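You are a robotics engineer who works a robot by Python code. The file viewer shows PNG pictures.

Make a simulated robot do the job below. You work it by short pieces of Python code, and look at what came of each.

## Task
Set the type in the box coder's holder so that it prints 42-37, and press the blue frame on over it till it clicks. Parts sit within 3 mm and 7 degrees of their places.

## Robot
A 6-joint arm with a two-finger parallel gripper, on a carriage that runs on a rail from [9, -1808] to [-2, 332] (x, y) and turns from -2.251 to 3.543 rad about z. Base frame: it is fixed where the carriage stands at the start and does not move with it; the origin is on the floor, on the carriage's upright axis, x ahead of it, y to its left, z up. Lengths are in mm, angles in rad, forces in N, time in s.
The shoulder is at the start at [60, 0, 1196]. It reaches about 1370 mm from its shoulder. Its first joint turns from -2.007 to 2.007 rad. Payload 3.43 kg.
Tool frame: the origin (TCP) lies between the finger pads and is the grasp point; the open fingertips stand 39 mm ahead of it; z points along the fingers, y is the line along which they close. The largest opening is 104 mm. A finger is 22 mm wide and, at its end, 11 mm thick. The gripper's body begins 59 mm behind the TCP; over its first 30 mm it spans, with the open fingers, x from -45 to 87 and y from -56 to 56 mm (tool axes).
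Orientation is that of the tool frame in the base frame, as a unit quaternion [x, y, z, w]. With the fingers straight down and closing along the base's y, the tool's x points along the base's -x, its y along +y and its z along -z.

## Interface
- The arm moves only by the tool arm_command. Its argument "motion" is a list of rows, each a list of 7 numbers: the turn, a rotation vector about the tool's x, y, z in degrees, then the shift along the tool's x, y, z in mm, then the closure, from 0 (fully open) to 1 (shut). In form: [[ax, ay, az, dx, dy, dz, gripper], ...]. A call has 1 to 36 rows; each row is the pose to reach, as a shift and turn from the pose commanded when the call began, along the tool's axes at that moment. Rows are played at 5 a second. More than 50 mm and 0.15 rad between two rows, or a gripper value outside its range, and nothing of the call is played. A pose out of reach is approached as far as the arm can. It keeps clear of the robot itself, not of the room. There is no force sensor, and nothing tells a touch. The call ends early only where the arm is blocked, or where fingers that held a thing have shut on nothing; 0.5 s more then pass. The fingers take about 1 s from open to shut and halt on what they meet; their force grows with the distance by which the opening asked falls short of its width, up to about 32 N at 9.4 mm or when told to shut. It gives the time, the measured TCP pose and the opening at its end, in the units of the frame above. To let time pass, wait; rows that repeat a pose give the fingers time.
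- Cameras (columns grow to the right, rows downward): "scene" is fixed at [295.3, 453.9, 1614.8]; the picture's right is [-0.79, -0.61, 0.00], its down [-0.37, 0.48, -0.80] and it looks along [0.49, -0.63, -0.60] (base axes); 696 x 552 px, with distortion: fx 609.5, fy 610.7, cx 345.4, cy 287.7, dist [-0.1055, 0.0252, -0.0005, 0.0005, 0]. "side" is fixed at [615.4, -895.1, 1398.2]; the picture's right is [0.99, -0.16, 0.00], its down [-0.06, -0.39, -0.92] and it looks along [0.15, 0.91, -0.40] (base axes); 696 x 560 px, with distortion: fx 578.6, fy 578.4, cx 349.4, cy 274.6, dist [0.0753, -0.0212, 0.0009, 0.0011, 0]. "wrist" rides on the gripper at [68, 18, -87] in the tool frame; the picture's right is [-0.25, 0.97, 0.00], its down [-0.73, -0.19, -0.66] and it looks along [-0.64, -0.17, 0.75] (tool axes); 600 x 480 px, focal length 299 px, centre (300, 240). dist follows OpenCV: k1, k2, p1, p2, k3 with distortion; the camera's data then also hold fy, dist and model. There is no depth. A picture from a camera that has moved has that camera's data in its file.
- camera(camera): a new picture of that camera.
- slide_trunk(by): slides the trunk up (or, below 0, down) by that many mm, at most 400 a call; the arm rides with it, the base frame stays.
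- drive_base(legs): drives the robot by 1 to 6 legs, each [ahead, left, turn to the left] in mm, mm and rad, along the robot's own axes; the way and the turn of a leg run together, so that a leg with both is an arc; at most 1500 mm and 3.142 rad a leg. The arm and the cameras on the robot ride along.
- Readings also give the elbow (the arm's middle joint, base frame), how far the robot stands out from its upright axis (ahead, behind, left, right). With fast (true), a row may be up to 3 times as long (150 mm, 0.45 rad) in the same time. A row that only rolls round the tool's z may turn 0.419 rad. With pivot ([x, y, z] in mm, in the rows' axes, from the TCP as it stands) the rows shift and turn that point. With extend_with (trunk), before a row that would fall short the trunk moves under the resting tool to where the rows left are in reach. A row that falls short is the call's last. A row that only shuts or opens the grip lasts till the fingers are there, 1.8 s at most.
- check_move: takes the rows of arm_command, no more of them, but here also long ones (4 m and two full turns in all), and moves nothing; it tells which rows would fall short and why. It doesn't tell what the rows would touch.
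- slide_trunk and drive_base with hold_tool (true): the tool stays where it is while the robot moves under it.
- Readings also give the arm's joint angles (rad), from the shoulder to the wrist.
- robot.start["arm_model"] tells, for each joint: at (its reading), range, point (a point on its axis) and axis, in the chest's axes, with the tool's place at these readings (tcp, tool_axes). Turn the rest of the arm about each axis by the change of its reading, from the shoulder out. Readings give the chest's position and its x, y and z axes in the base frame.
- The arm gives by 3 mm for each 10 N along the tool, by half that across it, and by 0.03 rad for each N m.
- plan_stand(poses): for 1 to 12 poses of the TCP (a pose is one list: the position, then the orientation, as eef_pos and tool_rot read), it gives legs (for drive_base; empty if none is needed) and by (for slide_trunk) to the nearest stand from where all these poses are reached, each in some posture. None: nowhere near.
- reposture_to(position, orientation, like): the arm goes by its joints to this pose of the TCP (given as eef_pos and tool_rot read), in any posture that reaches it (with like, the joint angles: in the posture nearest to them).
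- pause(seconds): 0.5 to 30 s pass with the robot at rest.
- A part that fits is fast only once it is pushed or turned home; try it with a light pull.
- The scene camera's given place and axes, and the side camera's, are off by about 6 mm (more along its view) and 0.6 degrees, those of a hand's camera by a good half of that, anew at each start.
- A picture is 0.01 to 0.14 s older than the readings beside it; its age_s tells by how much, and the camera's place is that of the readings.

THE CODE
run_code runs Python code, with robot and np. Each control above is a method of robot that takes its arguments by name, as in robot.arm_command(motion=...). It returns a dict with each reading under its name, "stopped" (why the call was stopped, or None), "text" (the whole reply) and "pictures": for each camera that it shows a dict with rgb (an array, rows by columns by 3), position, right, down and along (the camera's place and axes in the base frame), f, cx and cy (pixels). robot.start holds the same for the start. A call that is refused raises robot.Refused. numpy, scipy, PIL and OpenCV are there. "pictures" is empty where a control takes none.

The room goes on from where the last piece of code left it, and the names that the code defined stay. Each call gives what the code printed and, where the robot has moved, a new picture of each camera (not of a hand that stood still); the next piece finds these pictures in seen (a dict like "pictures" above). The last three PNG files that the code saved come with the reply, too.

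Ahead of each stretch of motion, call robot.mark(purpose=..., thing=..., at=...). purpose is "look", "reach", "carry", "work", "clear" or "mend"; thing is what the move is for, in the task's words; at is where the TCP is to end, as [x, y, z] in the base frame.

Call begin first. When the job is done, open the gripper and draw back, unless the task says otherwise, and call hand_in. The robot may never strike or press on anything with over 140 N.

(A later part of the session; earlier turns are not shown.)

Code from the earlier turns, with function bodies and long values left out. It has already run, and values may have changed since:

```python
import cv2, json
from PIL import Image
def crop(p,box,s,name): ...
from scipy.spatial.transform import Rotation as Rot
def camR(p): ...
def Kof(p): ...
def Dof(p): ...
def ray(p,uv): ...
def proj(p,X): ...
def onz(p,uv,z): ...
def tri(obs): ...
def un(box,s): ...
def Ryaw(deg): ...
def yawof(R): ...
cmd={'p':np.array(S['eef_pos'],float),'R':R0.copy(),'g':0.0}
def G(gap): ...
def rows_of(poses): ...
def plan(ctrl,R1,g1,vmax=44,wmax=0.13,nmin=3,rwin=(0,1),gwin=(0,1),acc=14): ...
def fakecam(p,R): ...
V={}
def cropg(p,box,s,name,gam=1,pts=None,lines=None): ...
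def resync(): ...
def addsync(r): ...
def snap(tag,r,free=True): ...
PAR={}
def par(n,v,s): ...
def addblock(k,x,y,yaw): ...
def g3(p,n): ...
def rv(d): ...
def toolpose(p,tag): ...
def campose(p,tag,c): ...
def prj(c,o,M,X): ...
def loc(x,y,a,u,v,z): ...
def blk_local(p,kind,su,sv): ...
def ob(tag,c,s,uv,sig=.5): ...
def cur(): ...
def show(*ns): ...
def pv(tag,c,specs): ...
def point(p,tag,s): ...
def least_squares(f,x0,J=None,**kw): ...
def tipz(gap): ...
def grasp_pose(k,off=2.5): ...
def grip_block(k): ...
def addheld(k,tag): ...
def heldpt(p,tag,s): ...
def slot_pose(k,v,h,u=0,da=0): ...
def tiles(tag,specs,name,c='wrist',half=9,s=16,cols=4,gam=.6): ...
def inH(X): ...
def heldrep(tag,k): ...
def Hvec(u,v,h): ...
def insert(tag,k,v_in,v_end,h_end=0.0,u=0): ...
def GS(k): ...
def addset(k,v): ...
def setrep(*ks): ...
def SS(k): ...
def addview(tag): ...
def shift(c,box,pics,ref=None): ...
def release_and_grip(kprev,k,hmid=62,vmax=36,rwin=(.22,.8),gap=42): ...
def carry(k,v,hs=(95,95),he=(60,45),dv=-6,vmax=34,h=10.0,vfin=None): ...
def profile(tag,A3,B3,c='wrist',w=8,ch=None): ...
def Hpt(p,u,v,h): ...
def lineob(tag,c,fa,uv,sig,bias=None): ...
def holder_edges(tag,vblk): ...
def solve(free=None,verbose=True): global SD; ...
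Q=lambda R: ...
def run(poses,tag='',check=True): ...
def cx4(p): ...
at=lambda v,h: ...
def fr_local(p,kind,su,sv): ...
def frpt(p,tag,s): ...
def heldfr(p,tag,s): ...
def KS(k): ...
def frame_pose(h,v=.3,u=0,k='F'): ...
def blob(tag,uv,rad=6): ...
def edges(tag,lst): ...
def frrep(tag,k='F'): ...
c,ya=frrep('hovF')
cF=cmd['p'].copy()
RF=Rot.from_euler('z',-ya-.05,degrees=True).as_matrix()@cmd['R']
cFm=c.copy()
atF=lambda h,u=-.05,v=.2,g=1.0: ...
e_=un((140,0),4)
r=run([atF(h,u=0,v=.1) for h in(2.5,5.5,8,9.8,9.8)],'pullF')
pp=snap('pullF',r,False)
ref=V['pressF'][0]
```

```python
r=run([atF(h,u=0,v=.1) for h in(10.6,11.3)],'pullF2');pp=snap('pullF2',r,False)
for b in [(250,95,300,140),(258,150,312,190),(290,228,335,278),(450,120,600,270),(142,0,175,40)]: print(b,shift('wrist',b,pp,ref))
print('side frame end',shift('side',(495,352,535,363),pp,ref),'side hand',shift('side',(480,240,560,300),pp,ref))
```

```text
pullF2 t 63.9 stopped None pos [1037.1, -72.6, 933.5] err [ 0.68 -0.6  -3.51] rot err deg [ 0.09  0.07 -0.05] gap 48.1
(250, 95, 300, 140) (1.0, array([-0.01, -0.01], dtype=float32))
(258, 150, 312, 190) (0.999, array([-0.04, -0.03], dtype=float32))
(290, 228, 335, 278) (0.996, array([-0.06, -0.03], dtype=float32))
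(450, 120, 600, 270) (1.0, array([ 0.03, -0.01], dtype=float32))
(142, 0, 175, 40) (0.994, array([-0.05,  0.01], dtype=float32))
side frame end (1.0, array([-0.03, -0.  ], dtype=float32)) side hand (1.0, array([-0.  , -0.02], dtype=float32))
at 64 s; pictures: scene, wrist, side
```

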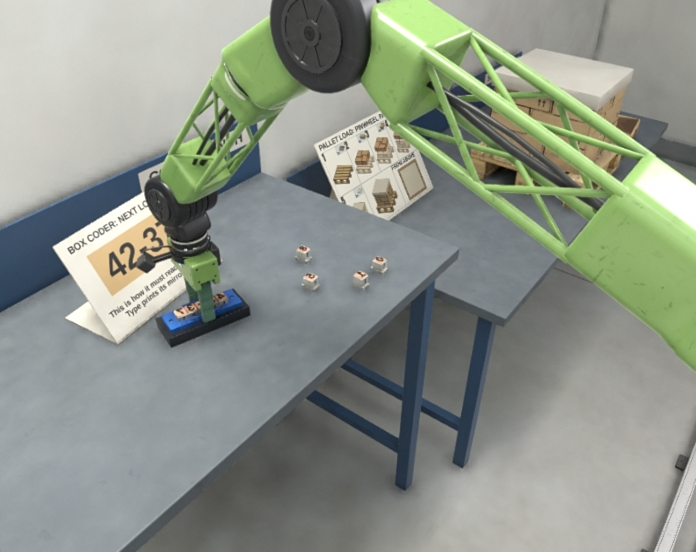

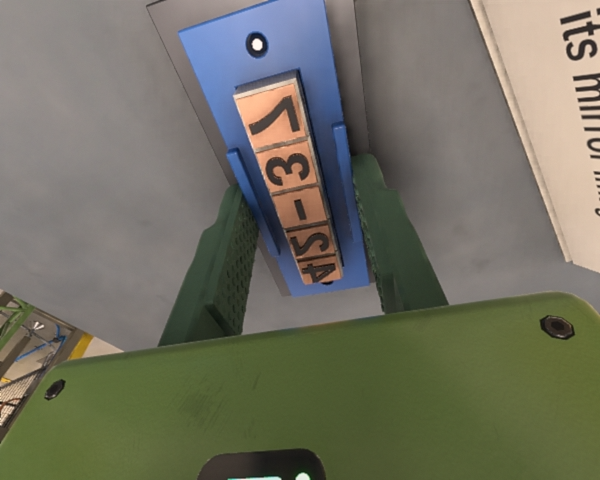

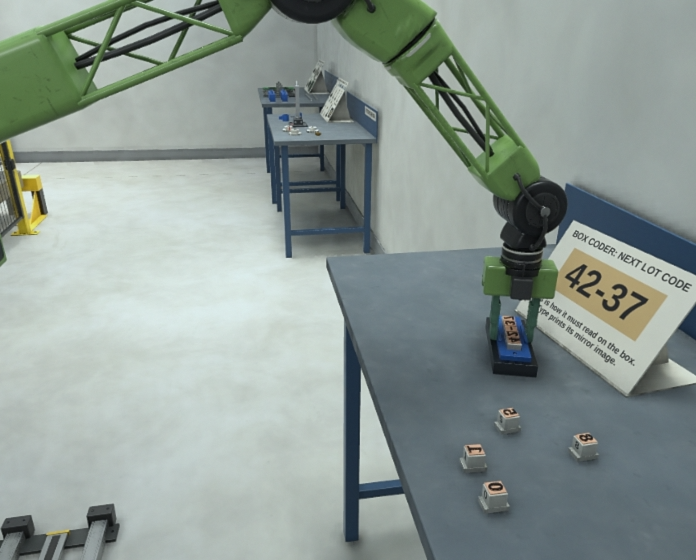

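```python
end=np.array([930,-50,1100.])
robot.mark(purpose='clear',thing='blue frame',at=end.tolist())
run([atF(9,u=0,v=.1),atF(9,u=0,v=.1,g=G(60))],'openF')
c0=cmd['p'].copy()
r=run(plan([c0+[0,0,70],c0+[0,0,120],end],cmd['R'],0.0,vmax=40,acc=10,gwin=(.3,1)),'back');pp=snap('back',r,False)
cropg(pp['scene'],(145,275,275,365),8,'a.png',.8)
cropg(pp['side'],(475,295,555,385),12,'b.png',.7)
addview('back');p=cur()
# top view of the type face from the scene camera, mirrored = the print
o,M=campose(p,'back','scene');vv,uu=np.meshgrid(np.arange(-60,60,.125),np.arange(18,-18,-.125))
a=np.radians(p['hyaw']);X=np.c_[(p['hx']+np.cos(a)*uu-np.sin(a)*vv).ravel(),(p['hy']+np.sin(a)*uu+np.cos(a)*vv).ravel(),np.full(uu.size,p['zt']+p['Hh']-p['Pd']+26.5)]
q=prj('scene',o,M,X).reshape(*uu.shape,2).astype(np.float32)
Image.fromarray(cv2.remap(pp['scene']['rgb'],q[...,0],q[...,1],cv2.INTER_CUBIC)).save('c.png')
for n,b in {'5':(490,402,526,438),'1':(455,438,493,478),'8':(566,427,604,466),'0':(474,475,514,518),'card':(560,250,670,340)}.items(): print(n,shift('side',b,pp))
```

```text
openF t 64.6 stopped None pos [1036.9, -73.1, 935.3] err [ 0.48 -1.1   0.59] rot err deg [ 0.09  0.07 -0.05] gap 60.2
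back t 67.1 stopped None pos [928.9, -49.0, 1100.6] err [-1.1  1.   0.6] rot err deg [-0.14 -0.39 -0.12] gap 104.3
5 (0.994, array([0.02, 0.06], dtype=float32))
1 (0.997, array([-0.  ,  0.05], dtype=float32))
8 (0.999, array([0.03, 0.01], dtype=float32))
0 (0.997, array([-0.  ,  0.01], dtype=float32))
card (1.0, array([-0., -0.], dtype=float32))
at 67 s; pictures: scene, wrist, side, a.png, b.png, c.png
```

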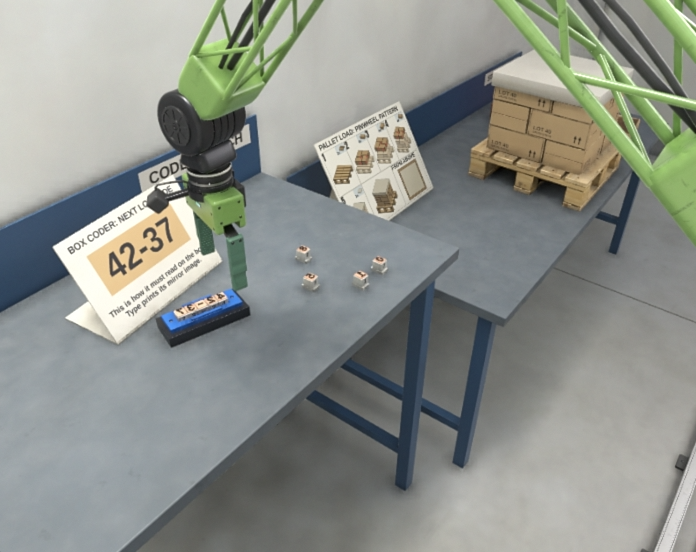

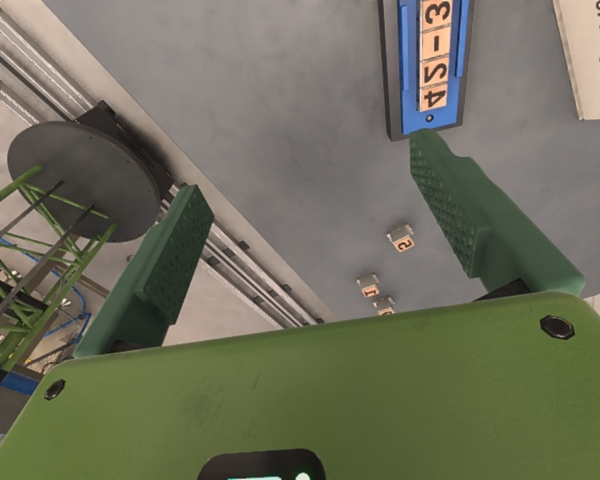

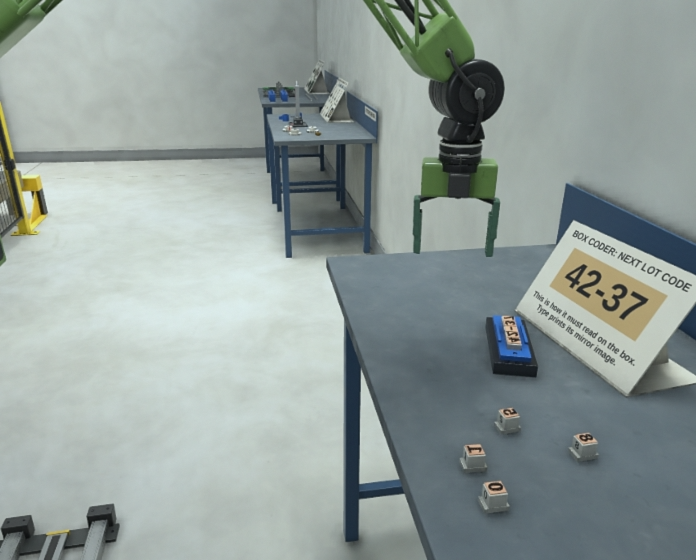

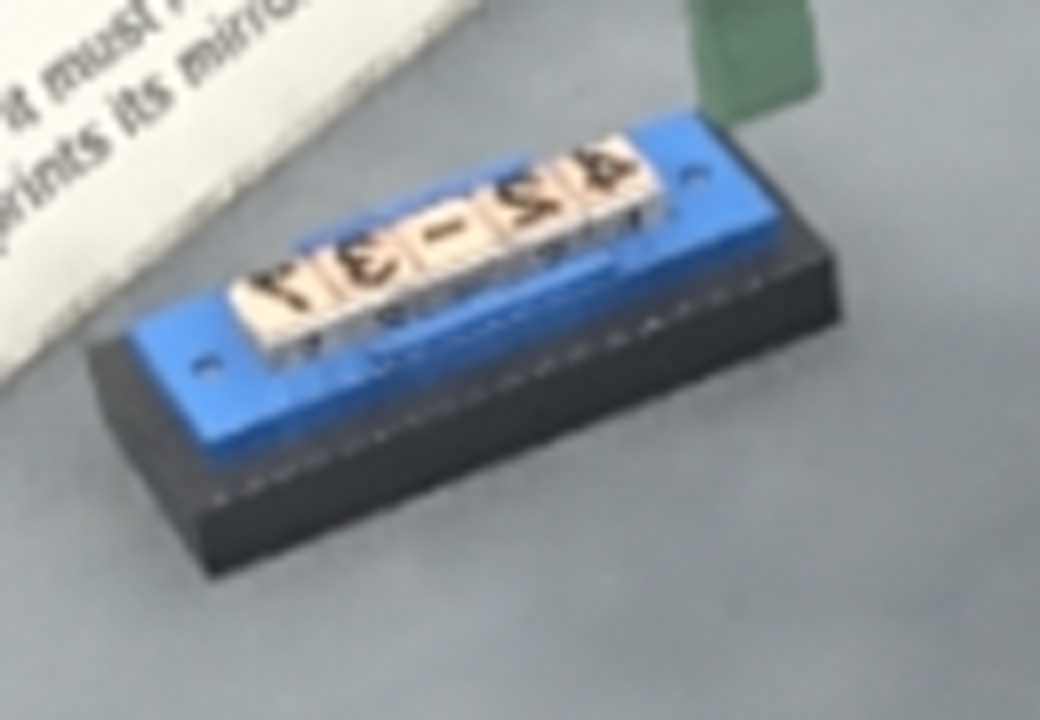

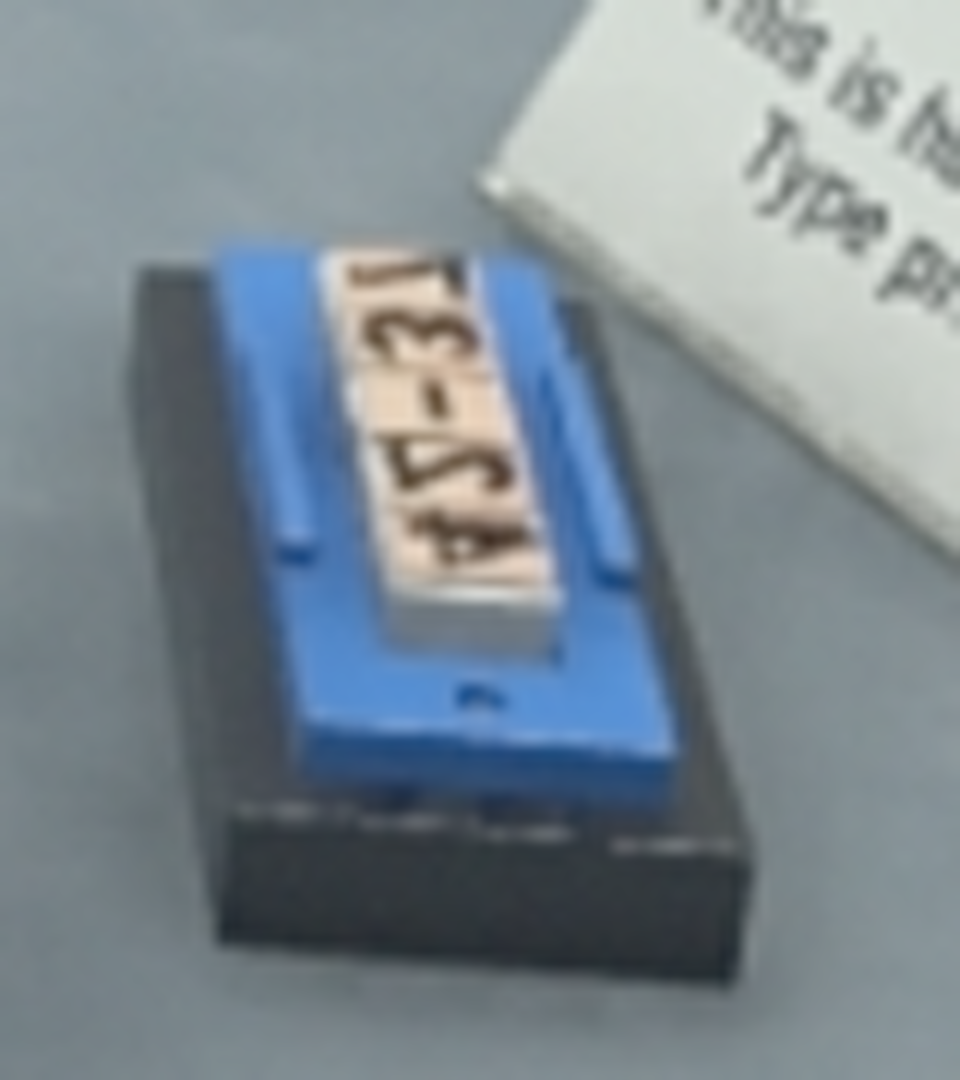

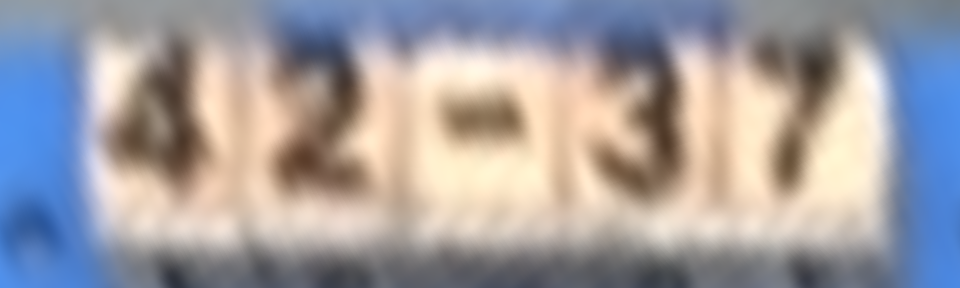

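Request:
hand_in()

```text
Handed in.
```

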